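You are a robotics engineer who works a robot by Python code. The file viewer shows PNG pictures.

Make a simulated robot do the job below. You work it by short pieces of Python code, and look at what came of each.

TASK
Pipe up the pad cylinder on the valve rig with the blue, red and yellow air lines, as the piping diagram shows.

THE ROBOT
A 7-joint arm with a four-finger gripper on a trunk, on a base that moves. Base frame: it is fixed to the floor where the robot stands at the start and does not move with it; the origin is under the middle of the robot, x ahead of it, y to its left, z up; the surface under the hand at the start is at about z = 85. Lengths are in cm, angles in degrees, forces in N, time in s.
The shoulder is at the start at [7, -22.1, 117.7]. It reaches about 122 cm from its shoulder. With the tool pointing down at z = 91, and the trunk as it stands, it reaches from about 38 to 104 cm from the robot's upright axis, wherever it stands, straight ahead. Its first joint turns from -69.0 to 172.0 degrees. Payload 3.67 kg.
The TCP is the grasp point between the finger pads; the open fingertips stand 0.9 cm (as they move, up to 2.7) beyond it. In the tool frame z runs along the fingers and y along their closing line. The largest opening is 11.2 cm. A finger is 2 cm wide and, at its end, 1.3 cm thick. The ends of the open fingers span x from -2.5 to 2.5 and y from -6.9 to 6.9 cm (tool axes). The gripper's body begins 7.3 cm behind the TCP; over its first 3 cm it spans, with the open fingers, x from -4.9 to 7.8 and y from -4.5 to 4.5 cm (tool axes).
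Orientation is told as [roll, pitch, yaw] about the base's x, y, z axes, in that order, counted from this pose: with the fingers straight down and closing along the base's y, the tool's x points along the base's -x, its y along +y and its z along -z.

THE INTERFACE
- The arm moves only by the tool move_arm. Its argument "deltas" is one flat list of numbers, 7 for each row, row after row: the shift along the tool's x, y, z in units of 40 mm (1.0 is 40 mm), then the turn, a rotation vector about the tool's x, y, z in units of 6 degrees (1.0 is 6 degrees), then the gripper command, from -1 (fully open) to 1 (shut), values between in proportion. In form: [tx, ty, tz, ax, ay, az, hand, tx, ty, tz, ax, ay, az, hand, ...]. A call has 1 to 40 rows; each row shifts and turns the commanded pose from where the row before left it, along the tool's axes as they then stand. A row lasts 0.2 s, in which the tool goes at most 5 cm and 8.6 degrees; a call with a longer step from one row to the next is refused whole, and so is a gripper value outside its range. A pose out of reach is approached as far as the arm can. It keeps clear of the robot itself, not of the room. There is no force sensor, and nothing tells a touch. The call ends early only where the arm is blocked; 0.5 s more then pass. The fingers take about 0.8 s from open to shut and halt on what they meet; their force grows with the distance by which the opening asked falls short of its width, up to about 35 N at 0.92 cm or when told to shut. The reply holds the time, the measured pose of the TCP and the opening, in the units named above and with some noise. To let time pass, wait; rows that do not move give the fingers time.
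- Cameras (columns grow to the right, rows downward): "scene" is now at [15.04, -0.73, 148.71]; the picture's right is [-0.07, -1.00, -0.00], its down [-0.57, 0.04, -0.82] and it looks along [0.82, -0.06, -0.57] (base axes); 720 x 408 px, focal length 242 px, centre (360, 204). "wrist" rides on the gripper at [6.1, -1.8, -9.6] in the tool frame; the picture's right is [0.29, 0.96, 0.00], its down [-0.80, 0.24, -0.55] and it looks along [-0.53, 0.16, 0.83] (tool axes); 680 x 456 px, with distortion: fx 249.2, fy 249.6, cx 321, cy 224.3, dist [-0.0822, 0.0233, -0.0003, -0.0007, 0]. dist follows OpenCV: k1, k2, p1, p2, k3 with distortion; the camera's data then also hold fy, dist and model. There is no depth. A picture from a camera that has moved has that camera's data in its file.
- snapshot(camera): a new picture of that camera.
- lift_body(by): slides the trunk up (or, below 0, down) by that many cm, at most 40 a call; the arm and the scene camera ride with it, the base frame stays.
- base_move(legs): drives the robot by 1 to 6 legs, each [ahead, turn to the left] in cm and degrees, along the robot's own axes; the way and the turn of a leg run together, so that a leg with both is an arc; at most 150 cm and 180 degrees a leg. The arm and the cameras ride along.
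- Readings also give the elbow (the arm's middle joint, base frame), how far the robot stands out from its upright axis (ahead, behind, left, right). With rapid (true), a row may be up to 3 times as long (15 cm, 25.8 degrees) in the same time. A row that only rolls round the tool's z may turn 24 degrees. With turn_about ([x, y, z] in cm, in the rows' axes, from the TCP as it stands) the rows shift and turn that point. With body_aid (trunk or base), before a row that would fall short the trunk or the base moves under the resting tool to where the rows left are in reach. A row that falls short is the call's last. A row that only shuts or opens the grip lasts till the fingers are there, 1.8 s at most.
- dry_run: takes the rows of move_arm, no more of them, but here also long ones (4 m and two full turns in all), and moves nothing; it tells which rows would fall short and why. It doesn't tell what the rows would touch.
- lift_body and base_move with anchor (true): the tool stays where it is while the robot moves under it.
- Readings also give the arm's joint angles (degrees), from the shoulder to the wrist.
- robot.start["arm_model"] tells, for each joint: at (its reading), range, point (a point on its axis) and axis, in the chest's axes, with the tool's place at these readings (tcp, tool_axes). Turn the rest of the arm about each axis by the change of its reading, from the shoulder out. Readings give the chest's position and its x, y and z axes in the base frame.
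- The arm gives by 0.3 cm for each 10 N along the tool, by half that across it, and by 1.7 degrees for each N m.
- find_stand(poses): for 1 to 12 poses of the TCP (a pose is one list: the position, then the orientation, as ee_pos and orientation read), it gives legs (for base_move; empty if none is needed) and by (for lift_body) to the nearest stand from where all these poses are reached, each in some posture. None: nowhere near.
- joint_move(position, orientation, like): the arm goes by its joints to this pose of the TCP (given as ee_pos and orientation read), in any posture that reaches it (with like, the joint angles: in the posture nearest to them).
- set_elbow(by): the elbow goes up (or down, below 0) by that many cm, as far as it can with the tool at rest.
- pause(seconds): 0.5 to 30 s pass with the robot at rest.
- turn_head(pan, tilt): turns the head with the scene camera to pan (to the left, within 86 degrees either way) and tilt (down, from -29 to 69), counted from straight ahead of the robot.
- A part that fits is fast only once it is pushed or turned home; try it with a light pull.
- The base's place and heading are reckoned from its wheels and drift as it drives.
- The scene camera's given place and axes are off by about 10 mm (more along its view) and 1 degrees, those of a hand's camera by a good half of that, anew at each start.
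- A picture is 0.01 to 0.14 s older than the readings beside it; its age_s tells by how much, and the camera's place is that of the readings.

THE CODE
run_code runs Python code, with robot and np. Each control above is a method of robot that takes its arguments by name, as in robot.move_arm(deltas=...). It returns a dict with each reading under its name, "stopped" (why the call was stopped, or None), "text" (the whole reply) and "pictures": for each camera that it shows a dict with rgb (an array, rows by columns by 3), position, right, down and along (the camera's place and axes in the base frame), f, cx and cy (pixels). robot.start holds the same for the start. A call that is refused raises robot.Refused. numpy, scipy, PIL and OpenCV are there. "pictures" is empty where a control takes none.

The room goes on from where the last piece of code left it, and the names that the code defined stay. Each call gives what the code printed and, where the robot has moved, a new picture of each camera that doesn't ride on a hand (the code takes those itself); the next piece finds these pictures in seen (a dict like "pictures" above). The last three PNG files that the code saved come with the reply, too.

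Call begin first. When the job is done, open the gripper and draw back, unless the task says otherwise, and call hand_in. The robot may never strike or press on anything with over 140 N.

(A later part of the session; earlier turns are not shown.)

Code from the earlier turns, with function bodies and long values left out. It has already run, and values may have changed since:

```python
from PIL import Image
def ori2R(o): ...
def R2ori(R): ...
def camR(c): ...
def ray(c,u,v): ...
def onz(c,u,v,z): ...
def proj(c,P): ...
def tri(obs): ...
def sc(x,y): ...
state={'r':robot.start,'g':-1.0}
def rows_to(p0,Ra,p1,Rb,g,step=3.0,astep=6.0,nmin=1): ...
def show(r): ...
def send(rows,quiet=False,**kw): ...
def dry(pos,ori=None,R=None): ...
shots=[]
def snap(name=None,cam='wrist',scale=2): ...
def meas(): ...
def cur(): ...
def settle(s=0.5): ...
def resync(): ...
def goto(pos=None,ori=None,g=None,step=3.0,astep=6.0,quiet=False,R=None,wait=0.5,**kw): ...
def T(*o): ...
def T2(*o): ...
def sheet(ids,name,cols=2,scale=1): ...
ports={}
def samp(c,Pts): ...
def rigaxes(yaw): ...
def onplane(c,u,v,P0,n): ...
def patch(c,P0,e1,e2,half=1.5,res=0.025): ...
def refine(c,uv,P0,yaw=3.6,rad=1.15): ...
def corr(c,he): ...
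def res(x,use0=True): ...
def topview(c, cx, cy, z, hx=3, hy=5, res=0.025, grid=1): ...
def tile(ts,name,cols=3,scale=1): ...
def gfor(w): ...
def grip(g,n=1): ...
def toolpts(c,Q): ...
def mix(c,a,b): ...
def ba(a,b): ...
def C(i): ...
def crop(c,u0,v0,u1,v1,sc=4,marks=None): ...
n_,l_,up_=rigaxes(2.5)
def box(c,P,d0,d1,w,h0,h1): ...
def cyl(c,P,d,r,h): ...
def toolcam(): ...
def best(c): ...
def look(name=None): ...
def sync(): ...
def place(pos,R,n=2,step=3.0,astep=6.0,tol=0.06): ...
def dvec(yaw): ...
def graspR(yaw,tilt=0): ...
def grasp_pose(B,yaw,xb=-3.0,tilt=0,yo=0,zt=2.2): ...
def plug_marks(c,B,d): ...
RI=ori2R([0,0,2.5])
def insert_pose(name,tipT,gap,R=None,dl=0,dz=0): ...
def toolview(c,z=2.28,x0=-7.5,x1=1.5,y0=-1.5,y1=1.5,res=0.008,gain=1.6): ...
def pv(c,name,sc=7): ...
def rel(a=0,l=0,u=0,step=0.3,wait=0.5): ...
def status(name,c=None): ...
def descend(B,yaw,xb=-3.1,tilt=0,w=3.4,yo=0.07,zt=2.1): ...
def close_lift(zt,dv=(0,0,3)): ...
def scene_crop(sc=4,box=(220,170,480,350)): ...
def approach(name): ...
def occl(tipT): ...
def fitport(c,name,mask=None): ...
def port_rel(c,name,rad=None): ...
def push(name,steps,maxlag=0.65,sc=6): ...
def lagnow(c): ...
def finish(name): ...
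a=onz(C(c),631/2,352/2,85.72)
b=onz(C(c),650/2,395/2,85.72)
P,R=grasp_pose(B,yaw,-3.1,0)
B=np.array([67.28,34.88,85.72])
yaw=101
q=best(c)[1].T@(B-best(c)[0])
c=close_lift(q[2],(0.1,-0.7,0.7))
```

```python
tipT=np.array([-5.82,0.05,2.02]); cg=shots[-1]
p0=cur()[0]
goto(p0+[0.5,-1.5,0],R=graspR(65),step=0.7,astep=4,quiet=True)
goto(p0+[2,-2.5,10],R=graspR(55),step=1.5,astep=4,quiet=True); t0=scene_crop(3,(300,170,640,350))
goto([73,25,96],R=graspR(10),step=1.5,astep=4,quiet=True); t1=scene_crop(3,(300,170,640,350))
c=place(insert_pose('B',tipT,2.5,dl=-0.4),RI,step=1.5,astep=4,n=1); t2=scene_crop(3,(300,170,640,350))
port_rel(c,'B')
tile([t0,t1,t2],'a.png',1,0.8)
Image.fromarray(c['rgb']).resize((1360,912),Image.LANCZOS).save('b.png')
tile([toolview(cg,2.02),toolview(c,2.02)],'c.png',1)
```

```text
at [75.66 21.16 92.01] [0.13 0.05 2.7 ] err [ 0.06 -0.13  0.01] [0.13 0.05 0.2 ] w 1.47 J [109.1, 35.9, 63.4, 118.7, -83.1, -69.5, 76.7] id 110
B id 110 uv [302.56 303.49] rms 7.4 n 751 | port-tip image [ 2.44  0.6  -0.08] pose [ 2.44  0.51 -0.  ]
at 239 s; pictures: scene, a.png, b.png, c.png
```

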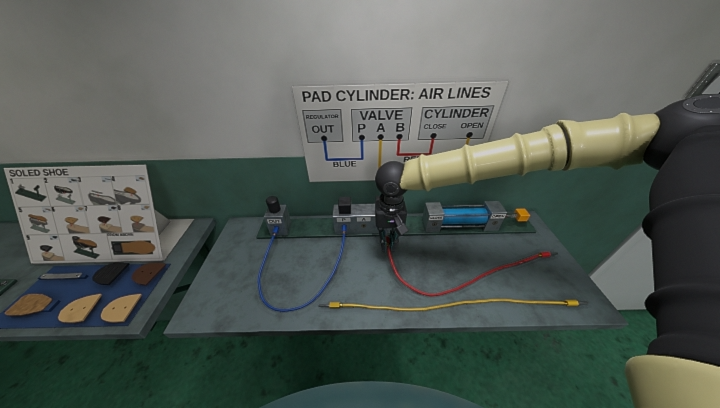

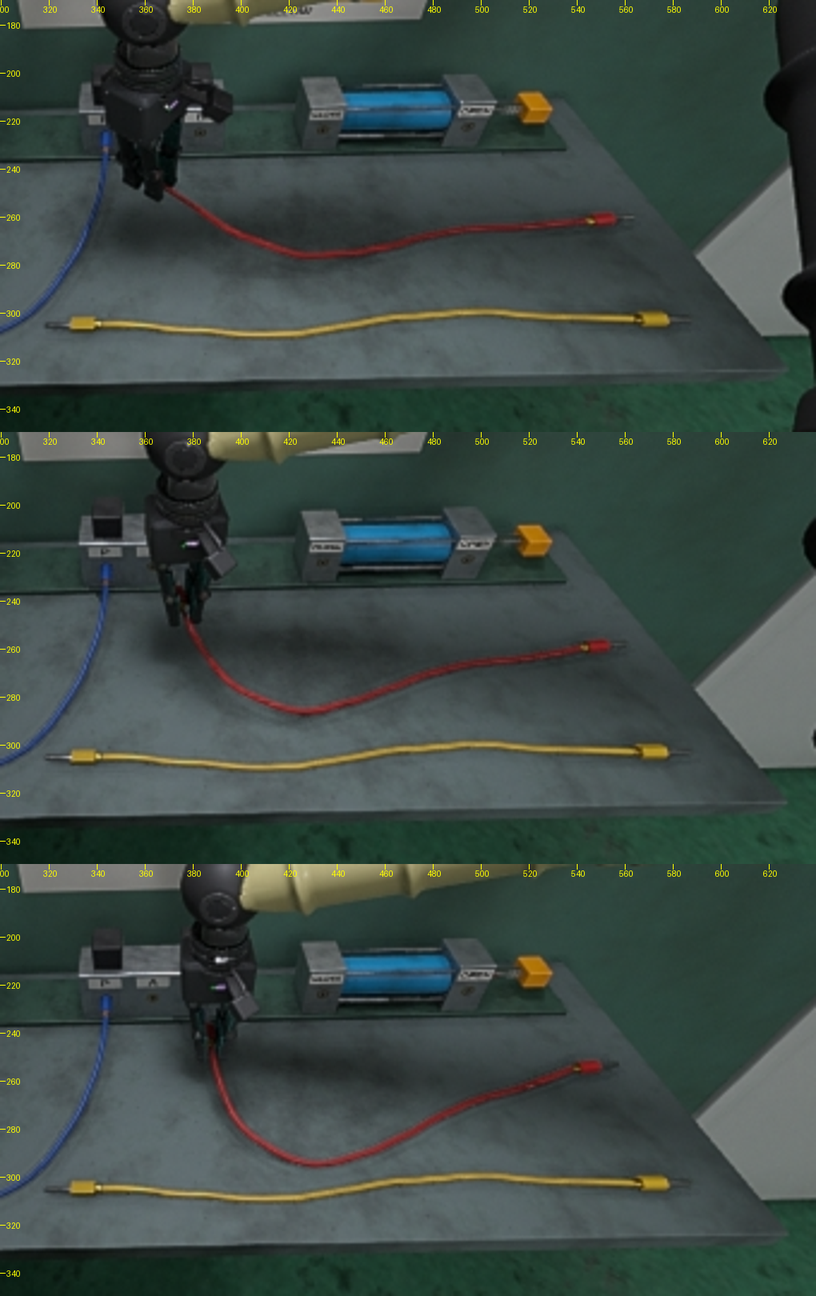

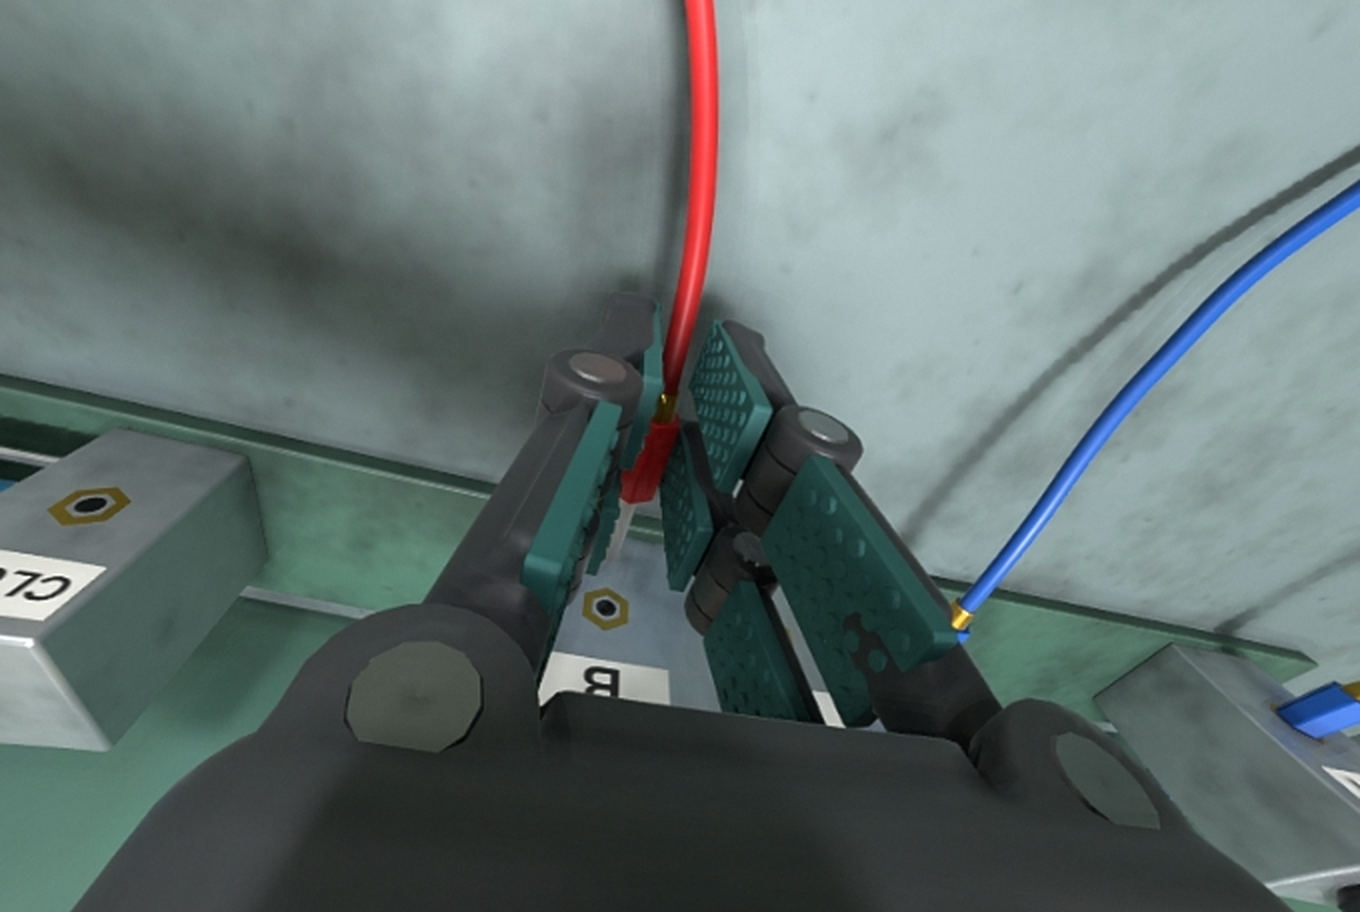

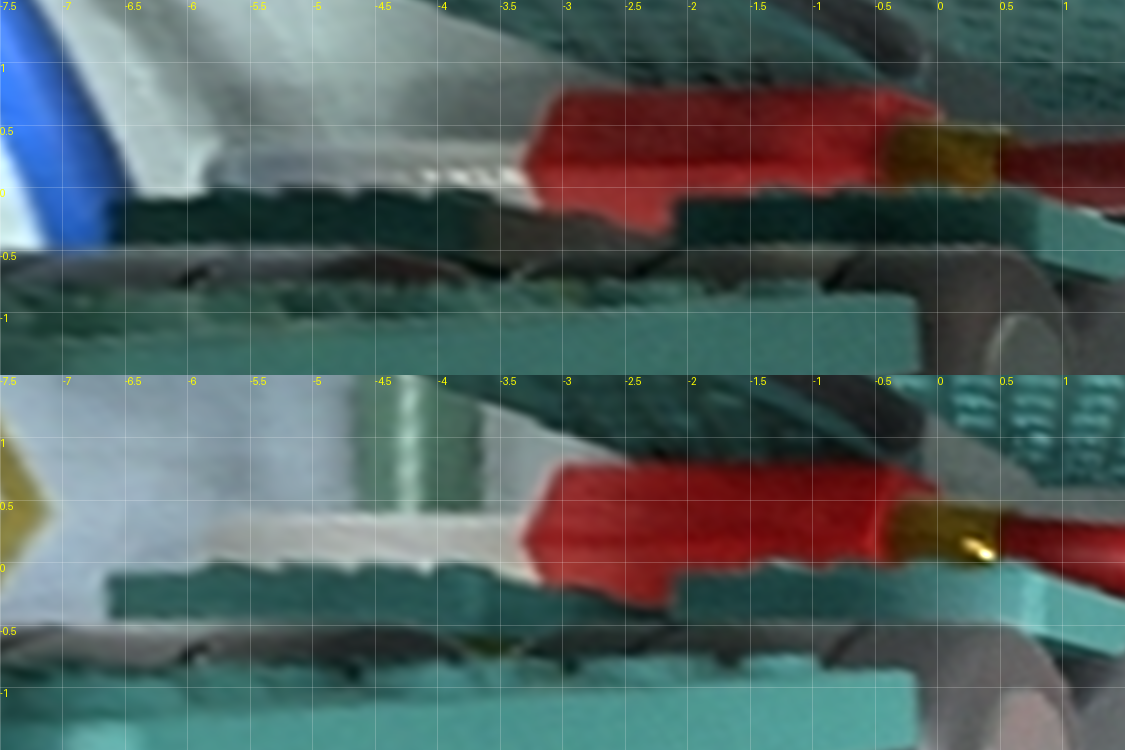

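```python
tipT=np.array([-5.82,0.08,2.02])
def approach(name,zb=-0.1):
    ts=[]
    c=snap(); uv,d,d0=port_rel(c,name)
    for gap,k in ((1.5,1.0),(0.9,0.8),(0.3,0.7)):
        dz=0.6*(d[2]-zb)+0.4*(d0[2]+0.03)
        rel(d[0]-gap,k*d[1],k*dz); c=snap(); uv,d,d0=port_rel(c,name); ts.append(pv(c,name))
    tile(ts,'b.png',3)
    return d,d0
d,d0=approach('B')
if abs(d[1])<0.2 and abs(d[2]+0.1)<0.2:
    rel(0,0.7*d[1],0.4*(d[2]+0.1)+0.3*(d0[2]+0.03))
    state['lag0']=None
    push('B',[0.4,0.4,0.4],0.35)
```

```text
B id 112 uv [302.56 303.49] rms 7.9 n 751 | port-tip image [ 2.44  0.57 -0.08] pose [ 2.44  0.48 -0.  ]
B id 113 uv [297.24 293.7 ] rms 10.6 n 478 | port-tip image [ 1.6  -0.02 -0.14] pose [ 1.6  -0.02 -0.14]
B id 114 uv [300.73 287.3 ] rms 7.8 n 417 | port-tip image [ 0.81  0.05 -0.05] pose [ 0.81 -0.01 -0.  ]
B id 115 uv [302.57 281.3 ] rms 6.7 n 324 | port-tip image [ 0.26  0.04 -0.09] pose [ 0.26 -0.04 -0.07]
id 117 port-tip [ 0.05 -0.11  0.04] meas-cmd [-0.15 -0.03 -0.03] rot [-0.    0.02 -0.01] w 1.47
B id 117 uv [302.87 278.64] rms 5.0 n 292 | port-tip image [ 0.05  0.01 -0.13] pose [ 0.05 -0.11  0.04]
    depth -0.05 lag 0.13
id 118 port-tip [-0.39 -0.14 -0.02] meas-cmd [-0.11  0.01  0.03] rot [-0.07 -0.   -0.17] w 1.47
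B id 118 uv [304.52 273.37] rms 5.8 n 225 | port-tip image [-0.39  0.01 -0.19] pose [-0.39 -0.14 -0.02]
    depth 0.39 lag 0.09
id 119 port-tip [-0.8  -0.03  0.01] meas-cmd [-0.11 -0.11 -0.01] rot [ 0.03 -0.05 -0.02] w 1.47
B id 119 uv [306.16 269.87] rms 6.2 n 251 | port-tip image [-0.8   0.01 -0.11] pose [-0.8  -0.03  0.01]
    depth 0.80 lag 0.09
at 248 s; pictures: scene, b.png, a.png
```

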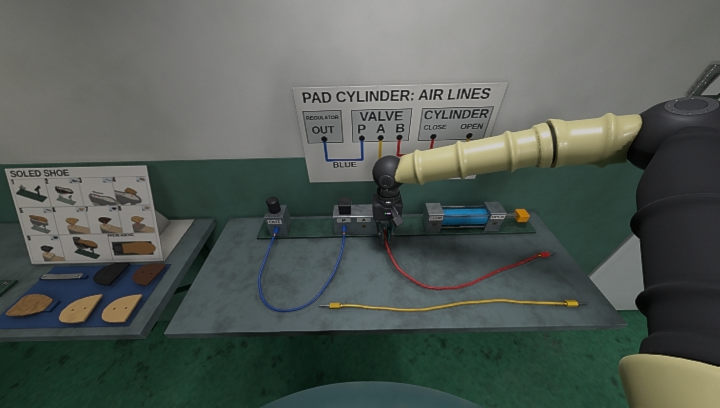

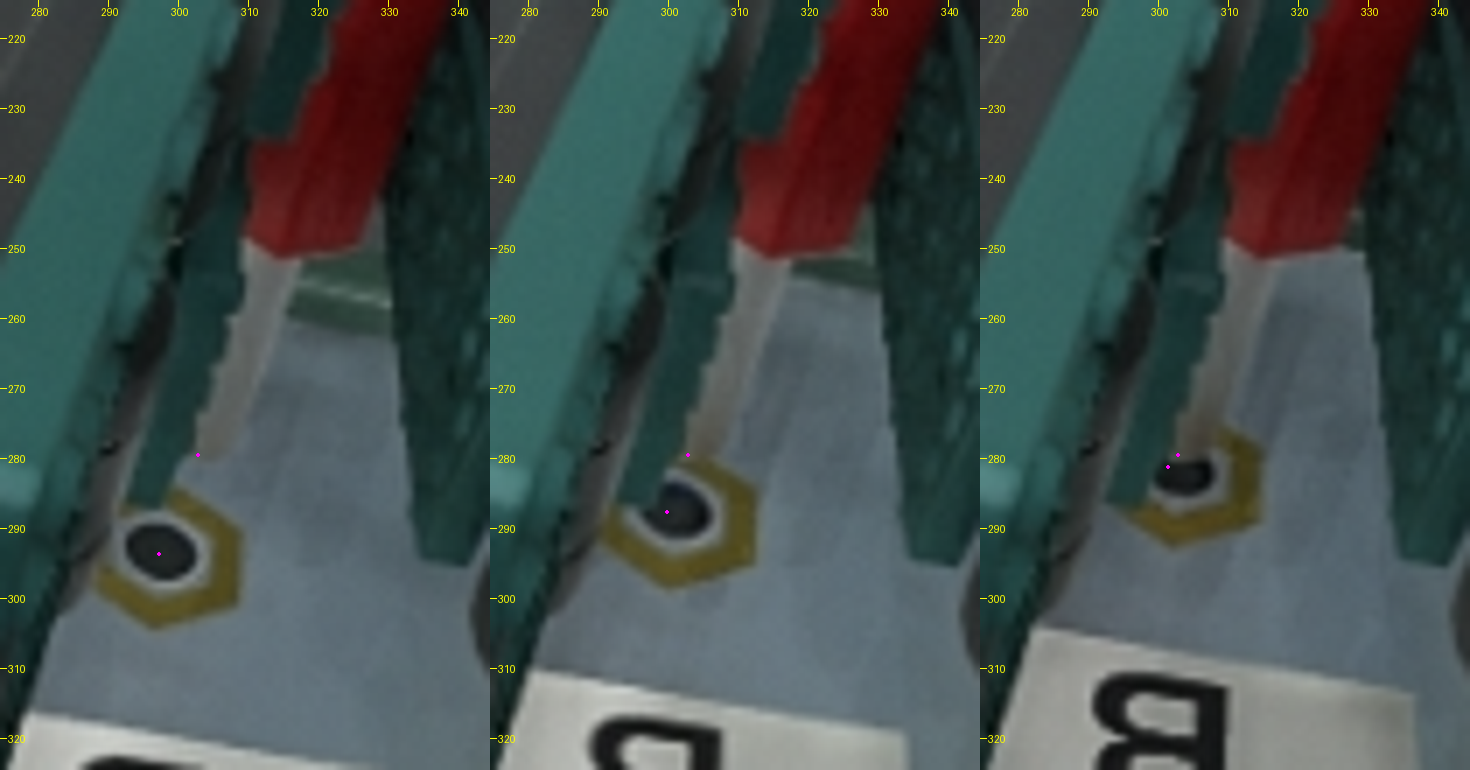

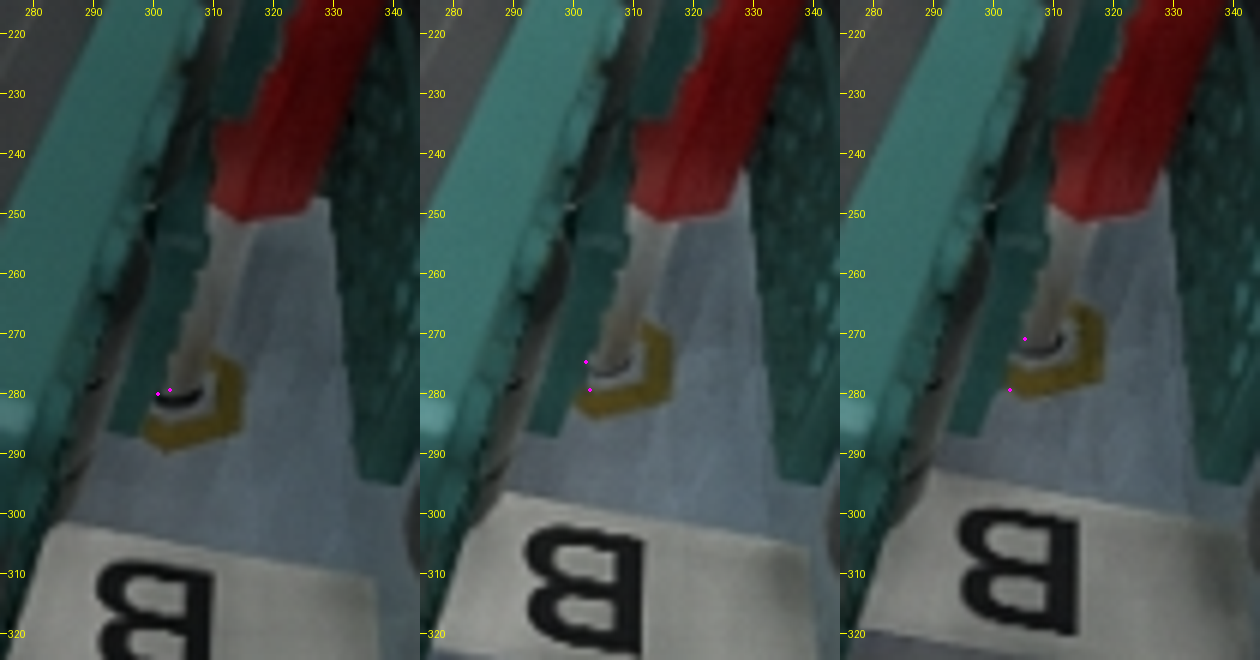

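```python
def push(name,steps,maxlag=0.65,sc=6,keep=3):
    ts=[]
    if state.get('lag0') is None: state['lag0']=(best(snap())[0]-cur()[0])@n_
    for a in steps:
        rel(a,step=0.15); c=status(name); ts.append(pv(c,name,sc))
        lag=lagnow(c); p,R=best(c); dep=(p+R@tipT-ports[name])@n_
        if dep<1.0: port_rel(c,name)
        print('    depth %.2f lag %.2f'%(dep,lag))
        if lag>maxlag: break
    tile(ts[-keep:],'a.png',3)
push('B',[0.5,0.5,0.5,0.4,0.3,0.25,0.15,0.15,0.15],0.6)
```

```text
id 120 port-tip [-1.17 -0.11 -0.01] meas-cmd [-0.24 -0.03  0.01] rot [-0.04 -0.1  -0.01] w 1.47
    depth 1.17 lag 0.21
id 121 port-tip [-1.68 -0.01 -0.02] meas-cmd [-0.23 -0.13  0.04] rot [0.01 0.1  0.03] w 1.47
    depth 1.68 lag 0.20
id 122 port-tip [-1.84 -0.1  -0.01] meas-cmd [-0.55 -0.02  0.05] rot [-0.22  0.33 -0.15] w 1.47
    depth 1.84 lag 0.53
id 123 port-tip [-2.36 -0.11 -0.01] meas-cmd [-0.43 -0.03  0.06] rot [-0.19  0.39 -0.01] w 1.47
    depth 2.36 lag 0.41
id 124 port-tip [-2.54 -0.09 -0.03] meas-cmd [-0.55 -0.05  0.09] rot [-0.13  0.44  0.04] w 1.47
    depth 2.54 lag 0.53
id 125 port-tip [-2.98 -0.18 -0.03] meas-cmd [-0.36  0.08  0.09] rot [-0.32  0.45 -0.22] w 1.47
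    depth 2.98 lag 0.34
id 126 port-tip [-2.99 -0.06  0.05] meas-cmd [-0.5  -0.05  0.  ] rot [-0.37  0.43 -0.16] w 1.47
    depth 2.99 lag 0.48
id 127 port-tip [-3.06 -0.04  0.07] meas-cmd [-0.58 -0.08 -0.  ] rot [-0.29  0.52 -0.13] w 1.47
    depth 3.06 lag 0.56
id 128 port-tip [-3.06 -0.03  0.07] meas-cmd [-0.72 -0.08  0.  ] rot [-0.29  0.62 -0.12] w 1.47
    depth 3.06 lag 0.70
at 261 s; pictures: scene, a.png
```

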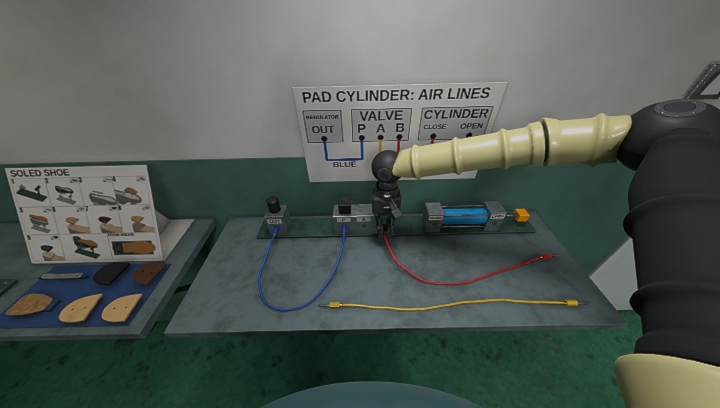

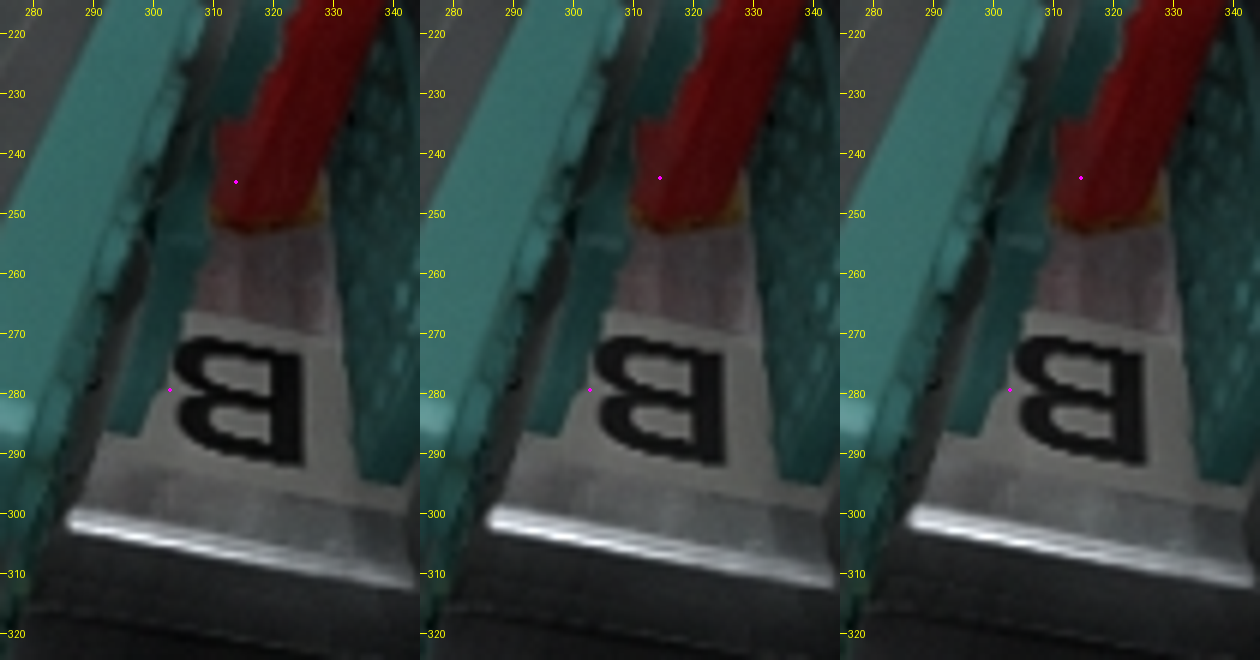

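```python
finish('B')
goto([72,0,102],R=graspR(-30),g=gfor(6),wait=0,quiet=True)
cs=snap(None,'scene')
goto([75,-24,97],R=graspR(-70)); c=snap('b.png')
```

```text
id 129 port-tip [-3.06 -0.03  0.07] meas-cmd [-0.72 -0.08  0.  ] rot [-0.29  0.62 -0.12] w 1.47
id 130 port-tip [-3.   -0.11  0.04] meas-cmd [ 0.16 -0.02 -0.05] rot [-0.03 -0.2  -0.13] w 1.47
   pull lag -0.18090127796072406
id 131 port-tip [-2.99 -0.12 -0.02] meas-cmd [-0.59  0.    0.08] rot [-0.23  0.52 -0.16] w 1.47
   push lag 0.5718440151777207
grip 0.375 -> 3.54
t 275.8 pos [74.78, -24.08, 97.01] ori [-0.1, 0.2, -70.0] w 6.03 J [126.2, 81.0, 52.1, 113.7, -85.8, -86.1, 102.3] stop None
   err [-0.22 -0.08  0.01] [0.15 0.16 0.  ]
at 276 s; pictures: scene, a.png, b.png
```

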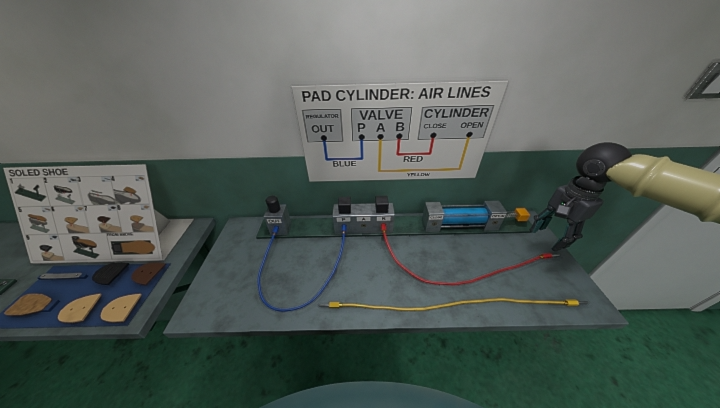

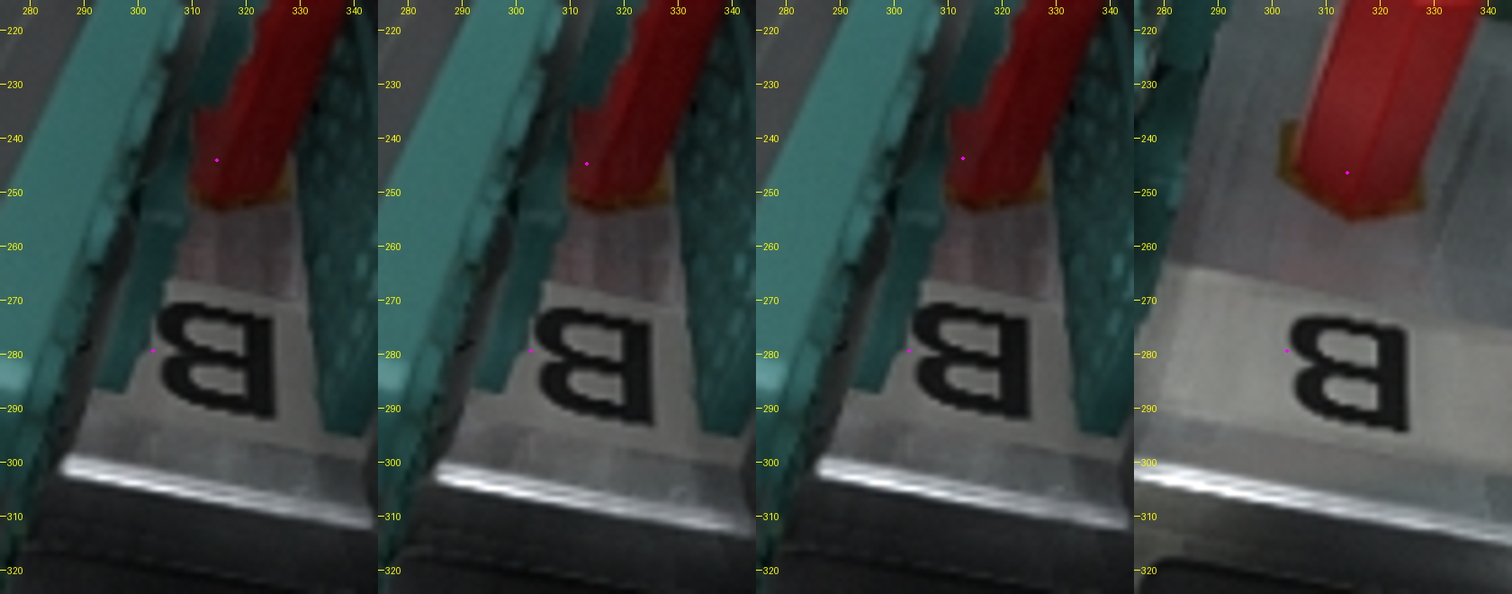

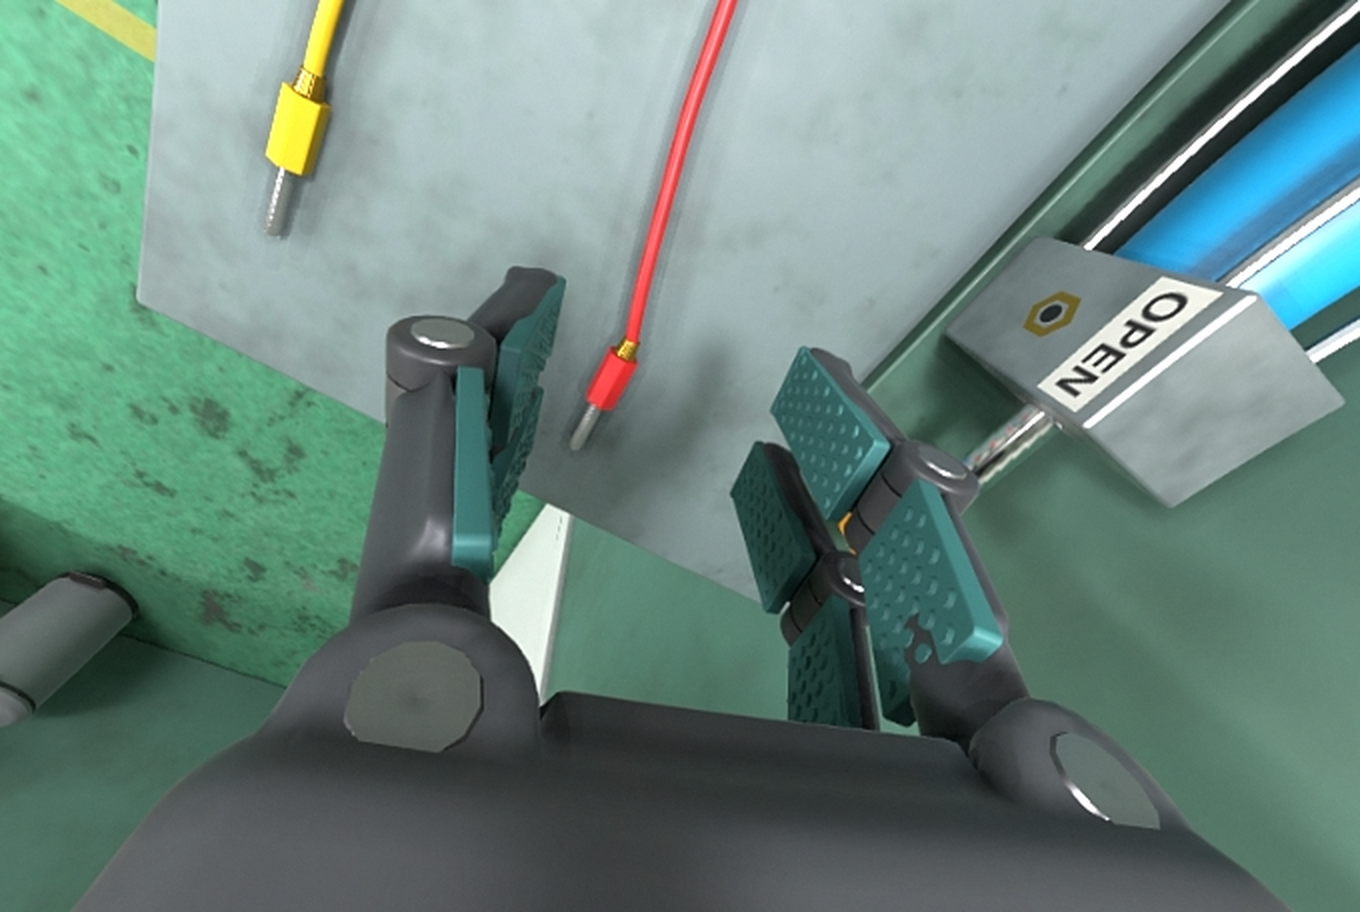

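```python
c=shots[-1]
a=onz(C(c),630/2,343/2,85.72);b=onz(C(c),574/2,449/2,85.72); yaw=np.degrees(np.arctan2(*(b-a)[[1,0]])); print(a,b,yaw,np.linalg.norm(b-a))
B=b-2.87*dvec(yaw)
P,R=grasp_pose(B,yaw,-3.15,0)
sync()
c=place(P+[0,0,4.5],R,n=1)
tile([topview(C(c),B[0],B[1],85.72,3,6,0.012)],'a.png',1)
```

```text
[ 75.19 -26.01  85.72] [ 76.13 -32.2   85.72] -81.30949466325242 6.258581967436402
at [ 75.15 -26.39  92.43] [  0.12  -0.23 -81.49] err [-0.08 -0.14  0.01] [-0.21 -0.15 -0.18] w 6.03 J [123.9, 81.6, 49.4, 111.7, -88.4, -81.8, 111.2] id 136
at 277 s; pictures: scene, a.png
```

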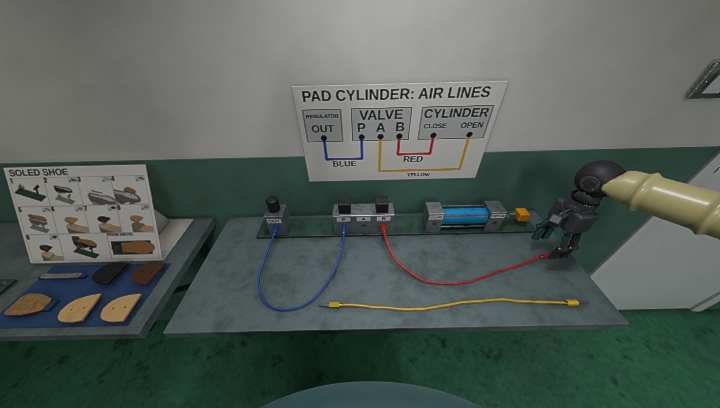

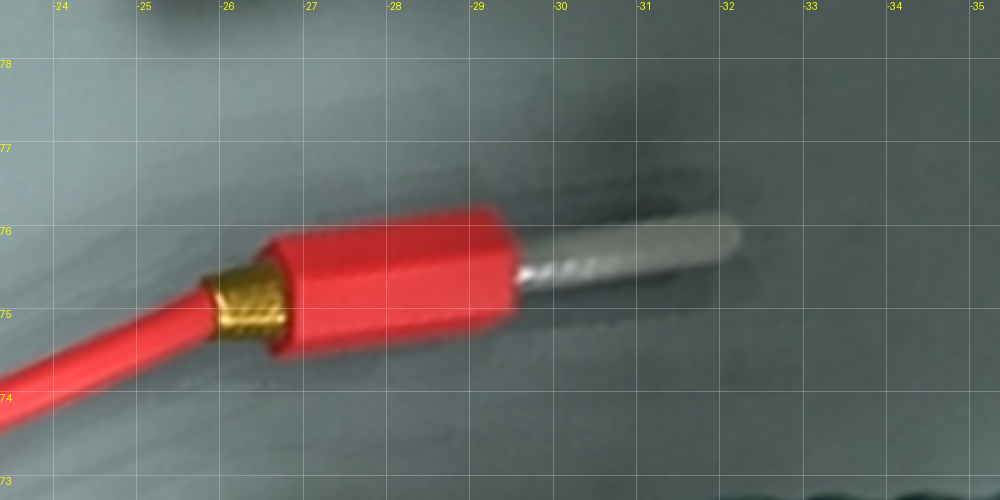

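```python
B=np.array([75.5,-29.42,85.72]); yaw=-81.6
c=descend(B,yaw,xb=-3.15,w=3.6)
q=best(c)[1].T@(B-best(c)[0]); print('plug in tool',q)
c=close_lift(q[2],(0,1,3)); cg=c
```

```text
grip 0.3571428571428571 -> 3.64
at [ 75.07 -26.3   89.83] [  0.09  -0.13 -81.47] err [0.1  0.01 0.01] [-0.11 -0.11  0.13] w 3.64 J [122.5, 81.4, 47.9, 111.7, -89.6, -79.0, 111.5] id 137
at [ 75.   -26.33  87.72] [ -0.36   0.51 -81.49] err [ 0.03 -0.02 -0.1 ] [0.46 0.43 0.11] w 3.64 J [118.9, 81.2, 49.3, 111.1, -89.8, -77.4, 111.2] id 138
plug in tool [-3.15  0.05  1.97]
grip 0.7857142857142857 -> 1.51
grip 1.0 -> 1.51
z at grasp 87.7170592287339 87.77312658692239
w 1.51
at 286 s; pictures: scene, a.png
```

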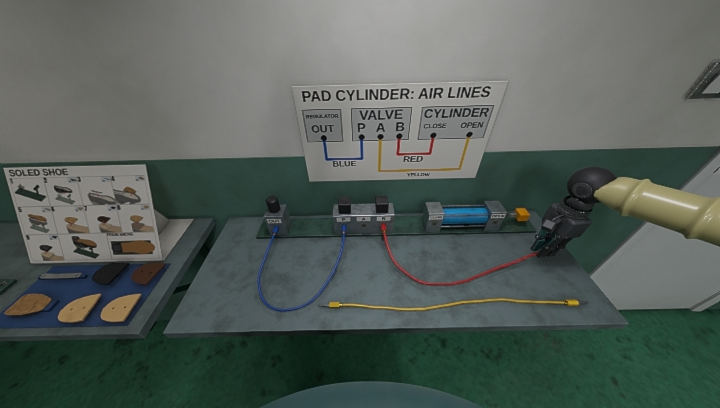

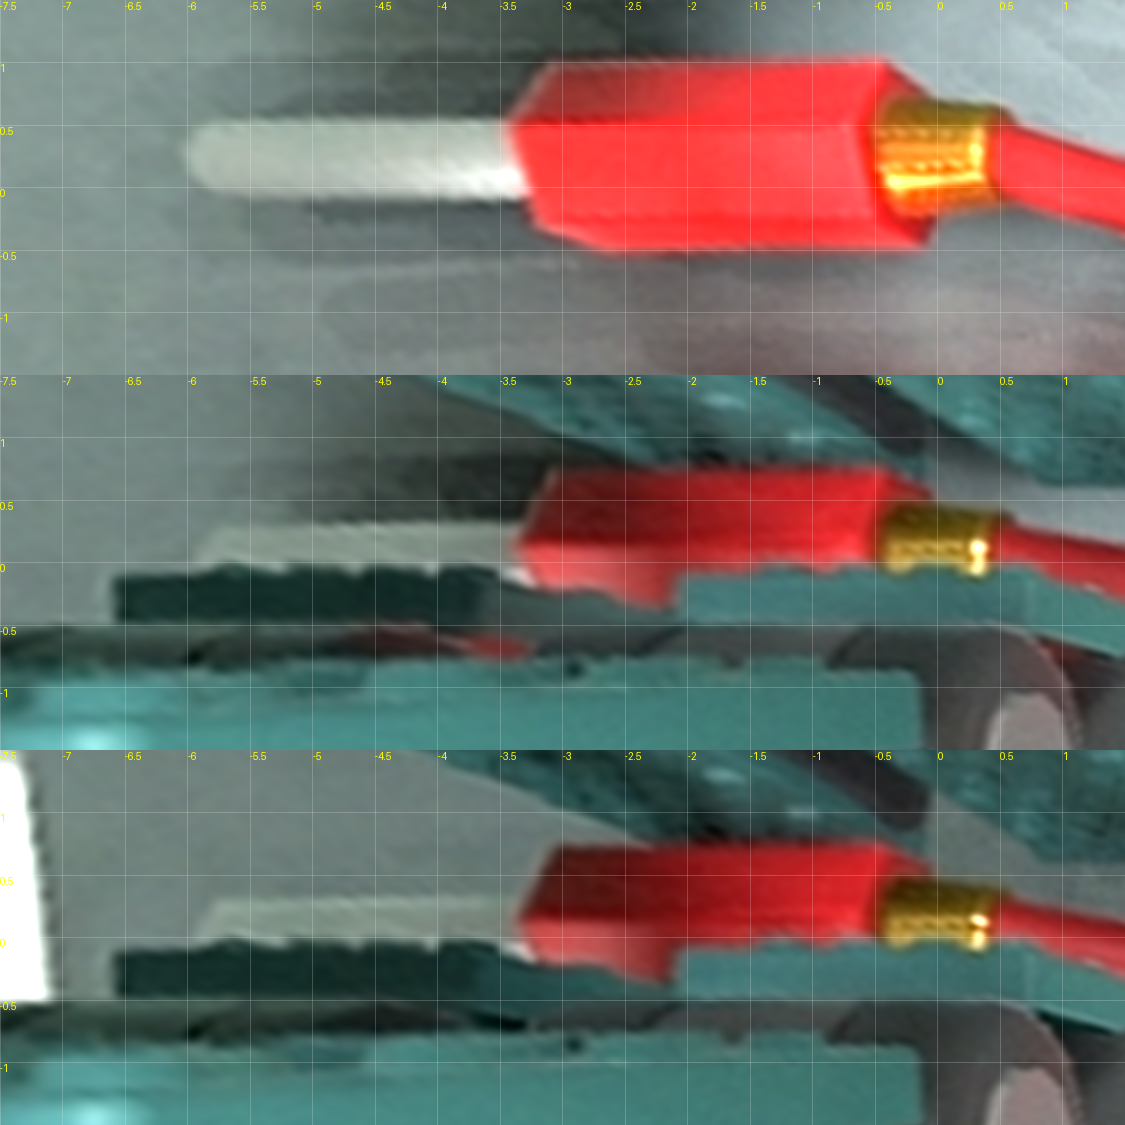

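```python
tipT=np.array([-5.92,0.02,2.03])
bx=(300,150,640,350)
goto([76,-19,104],R=graspR(-70),step=2,astep=4,quiet=True,wait=0)
goto([76,-12,116],R=graspR(-55),step=2,astep=4,quiet=True); t0=scene_crop(3,bx)
goto([73,0,116],R=graspR(-20),step=2,astep=4,quiet=True); t1=scene_crop(3,bx)
goto([70,4,109],R=graspR(0),step=2,astep=4,quiet=True); t2=scene_crop(3,bx)
tile([t0,t1,t2],'a.png',1,0.8)
c=snap('b.png')
```

```text
at 296 s; pictures: scene, a.png, b.png
```

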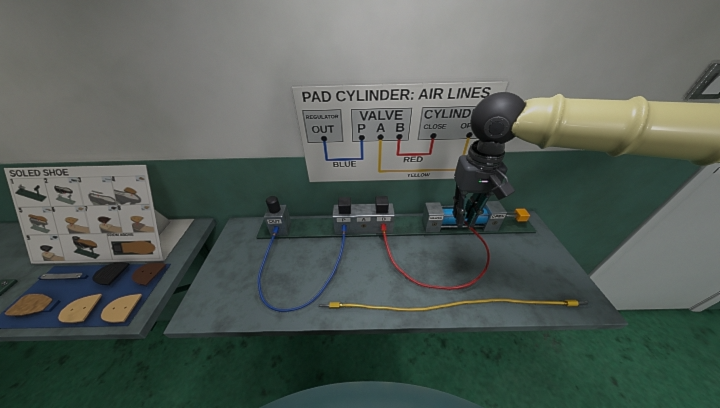

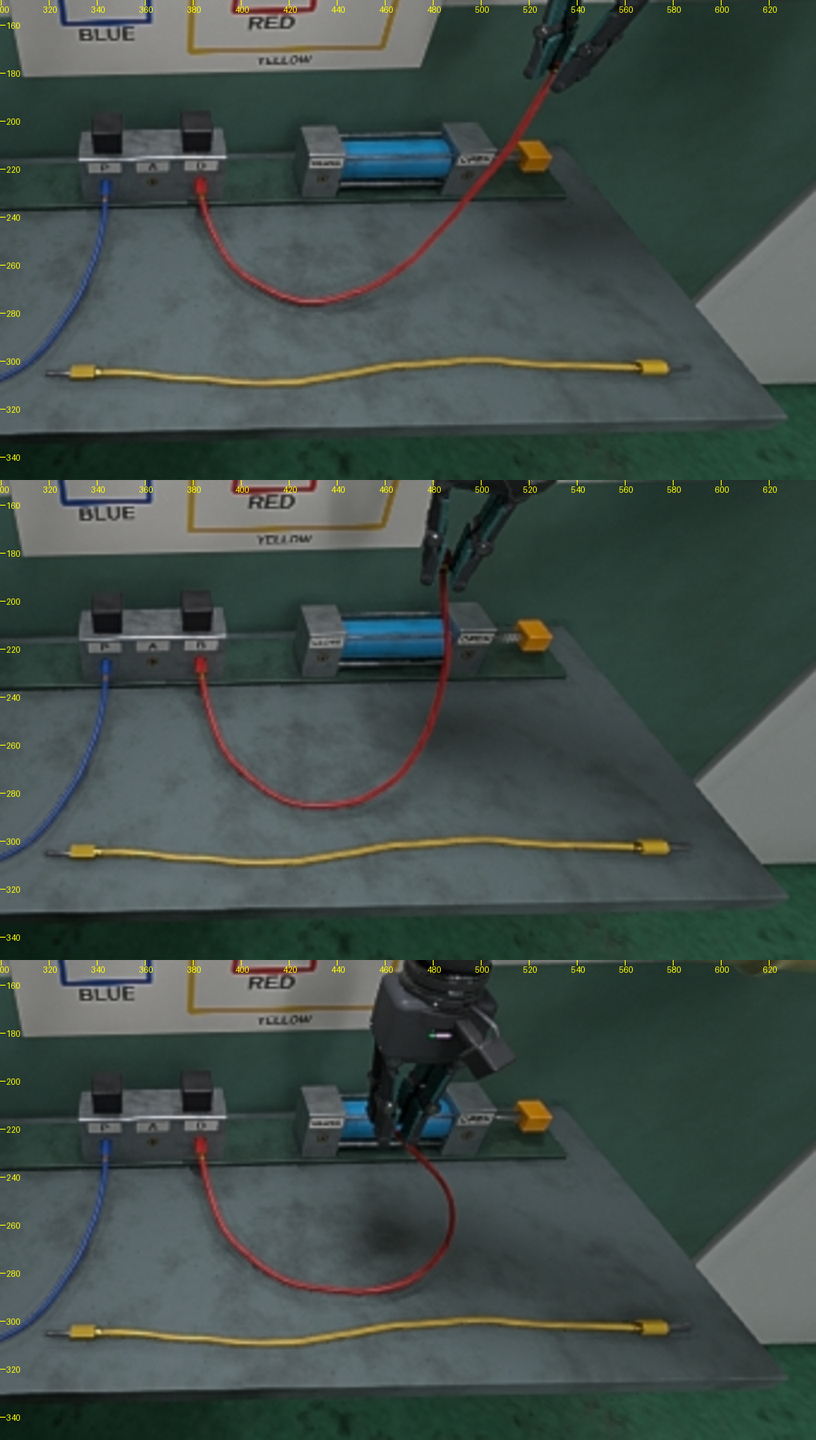

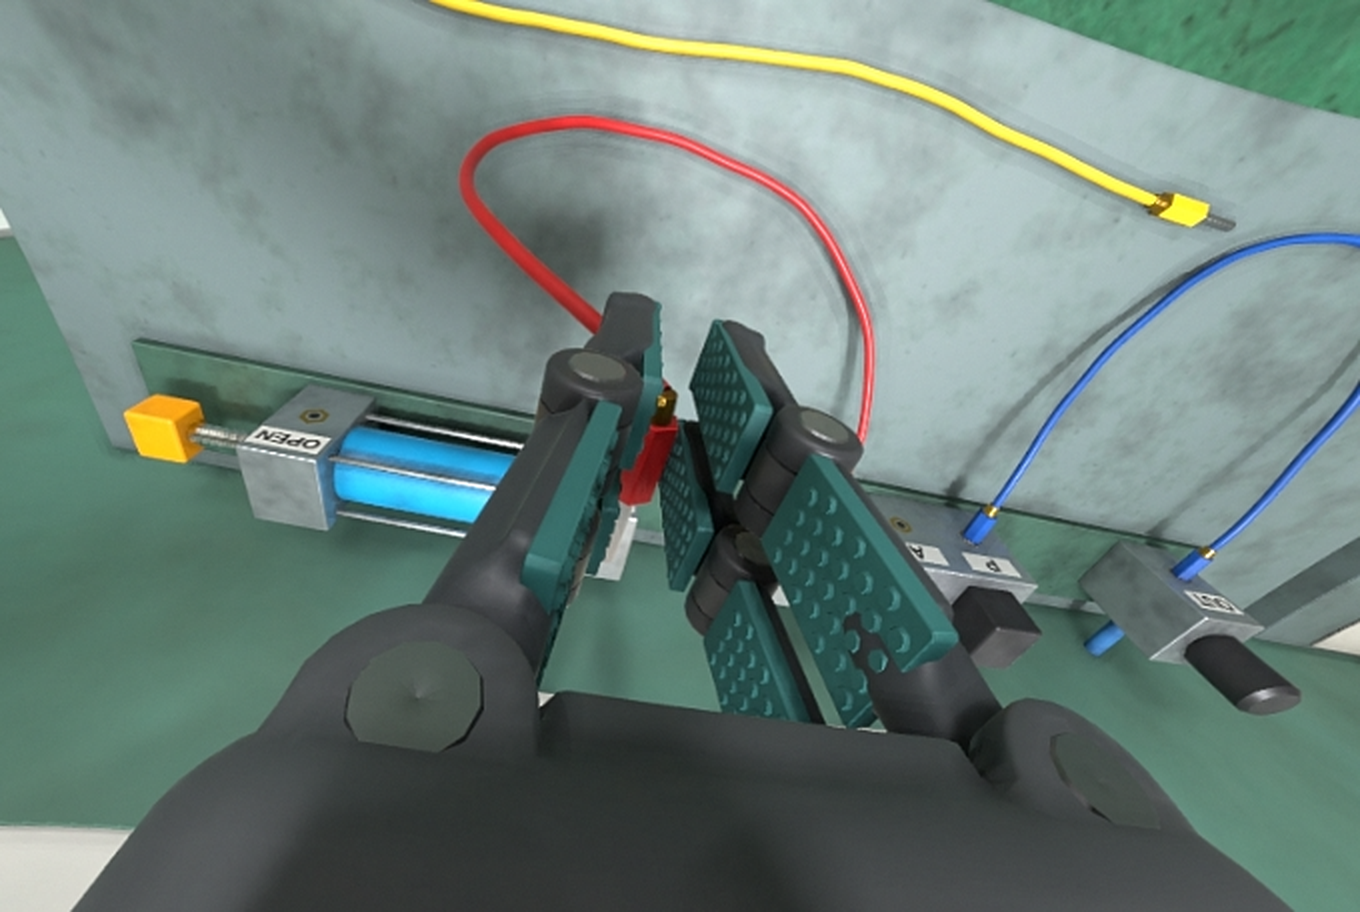

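```python
goto([75.5,3.5,103],R=RI,step=1.5,astep=4,quiet=True); t0=scene_crop(3,bx)
goto([76,4,96],R=RI,step=1.5,astep=4,quiet=True); t1=scene_crop(3,bx)
c=place(insert_pose('CLOSE',tipT,2.3,dl=-0.4),RI,step=1.0,astep=4,n=1); t2=scene_crop(3,bx)
port_rel(c,'CLOSE')
tile([t0,t1,t2],'a.png',1,0.8)
Image.fromarray(c['rgb']).resize((1360,912),Image.LANCZOS).save('b.png')
tile([toolview(cg,2.03),toolview(c,2.03)],'c.png',1)
```

```text
at [76.32  4.34 91.87] [-0.29 -0.43  2.18] err [-0.06 -0.01 -0.14] [-0.27 -0.44 -0.32] w 1.51 J [110.9, 54.6, 60.5, 121.6, -86.5, -73.6, 62.7] id 148
CLOSE id 148 uv [300.31 304.77] rms 10.6 n 757 | port-tip image [2.34 0.46 0.1 ] pose [2.34 0.46 0.1 ]
at 302 s; pictures: scene, a.png, b.png, c.png
```

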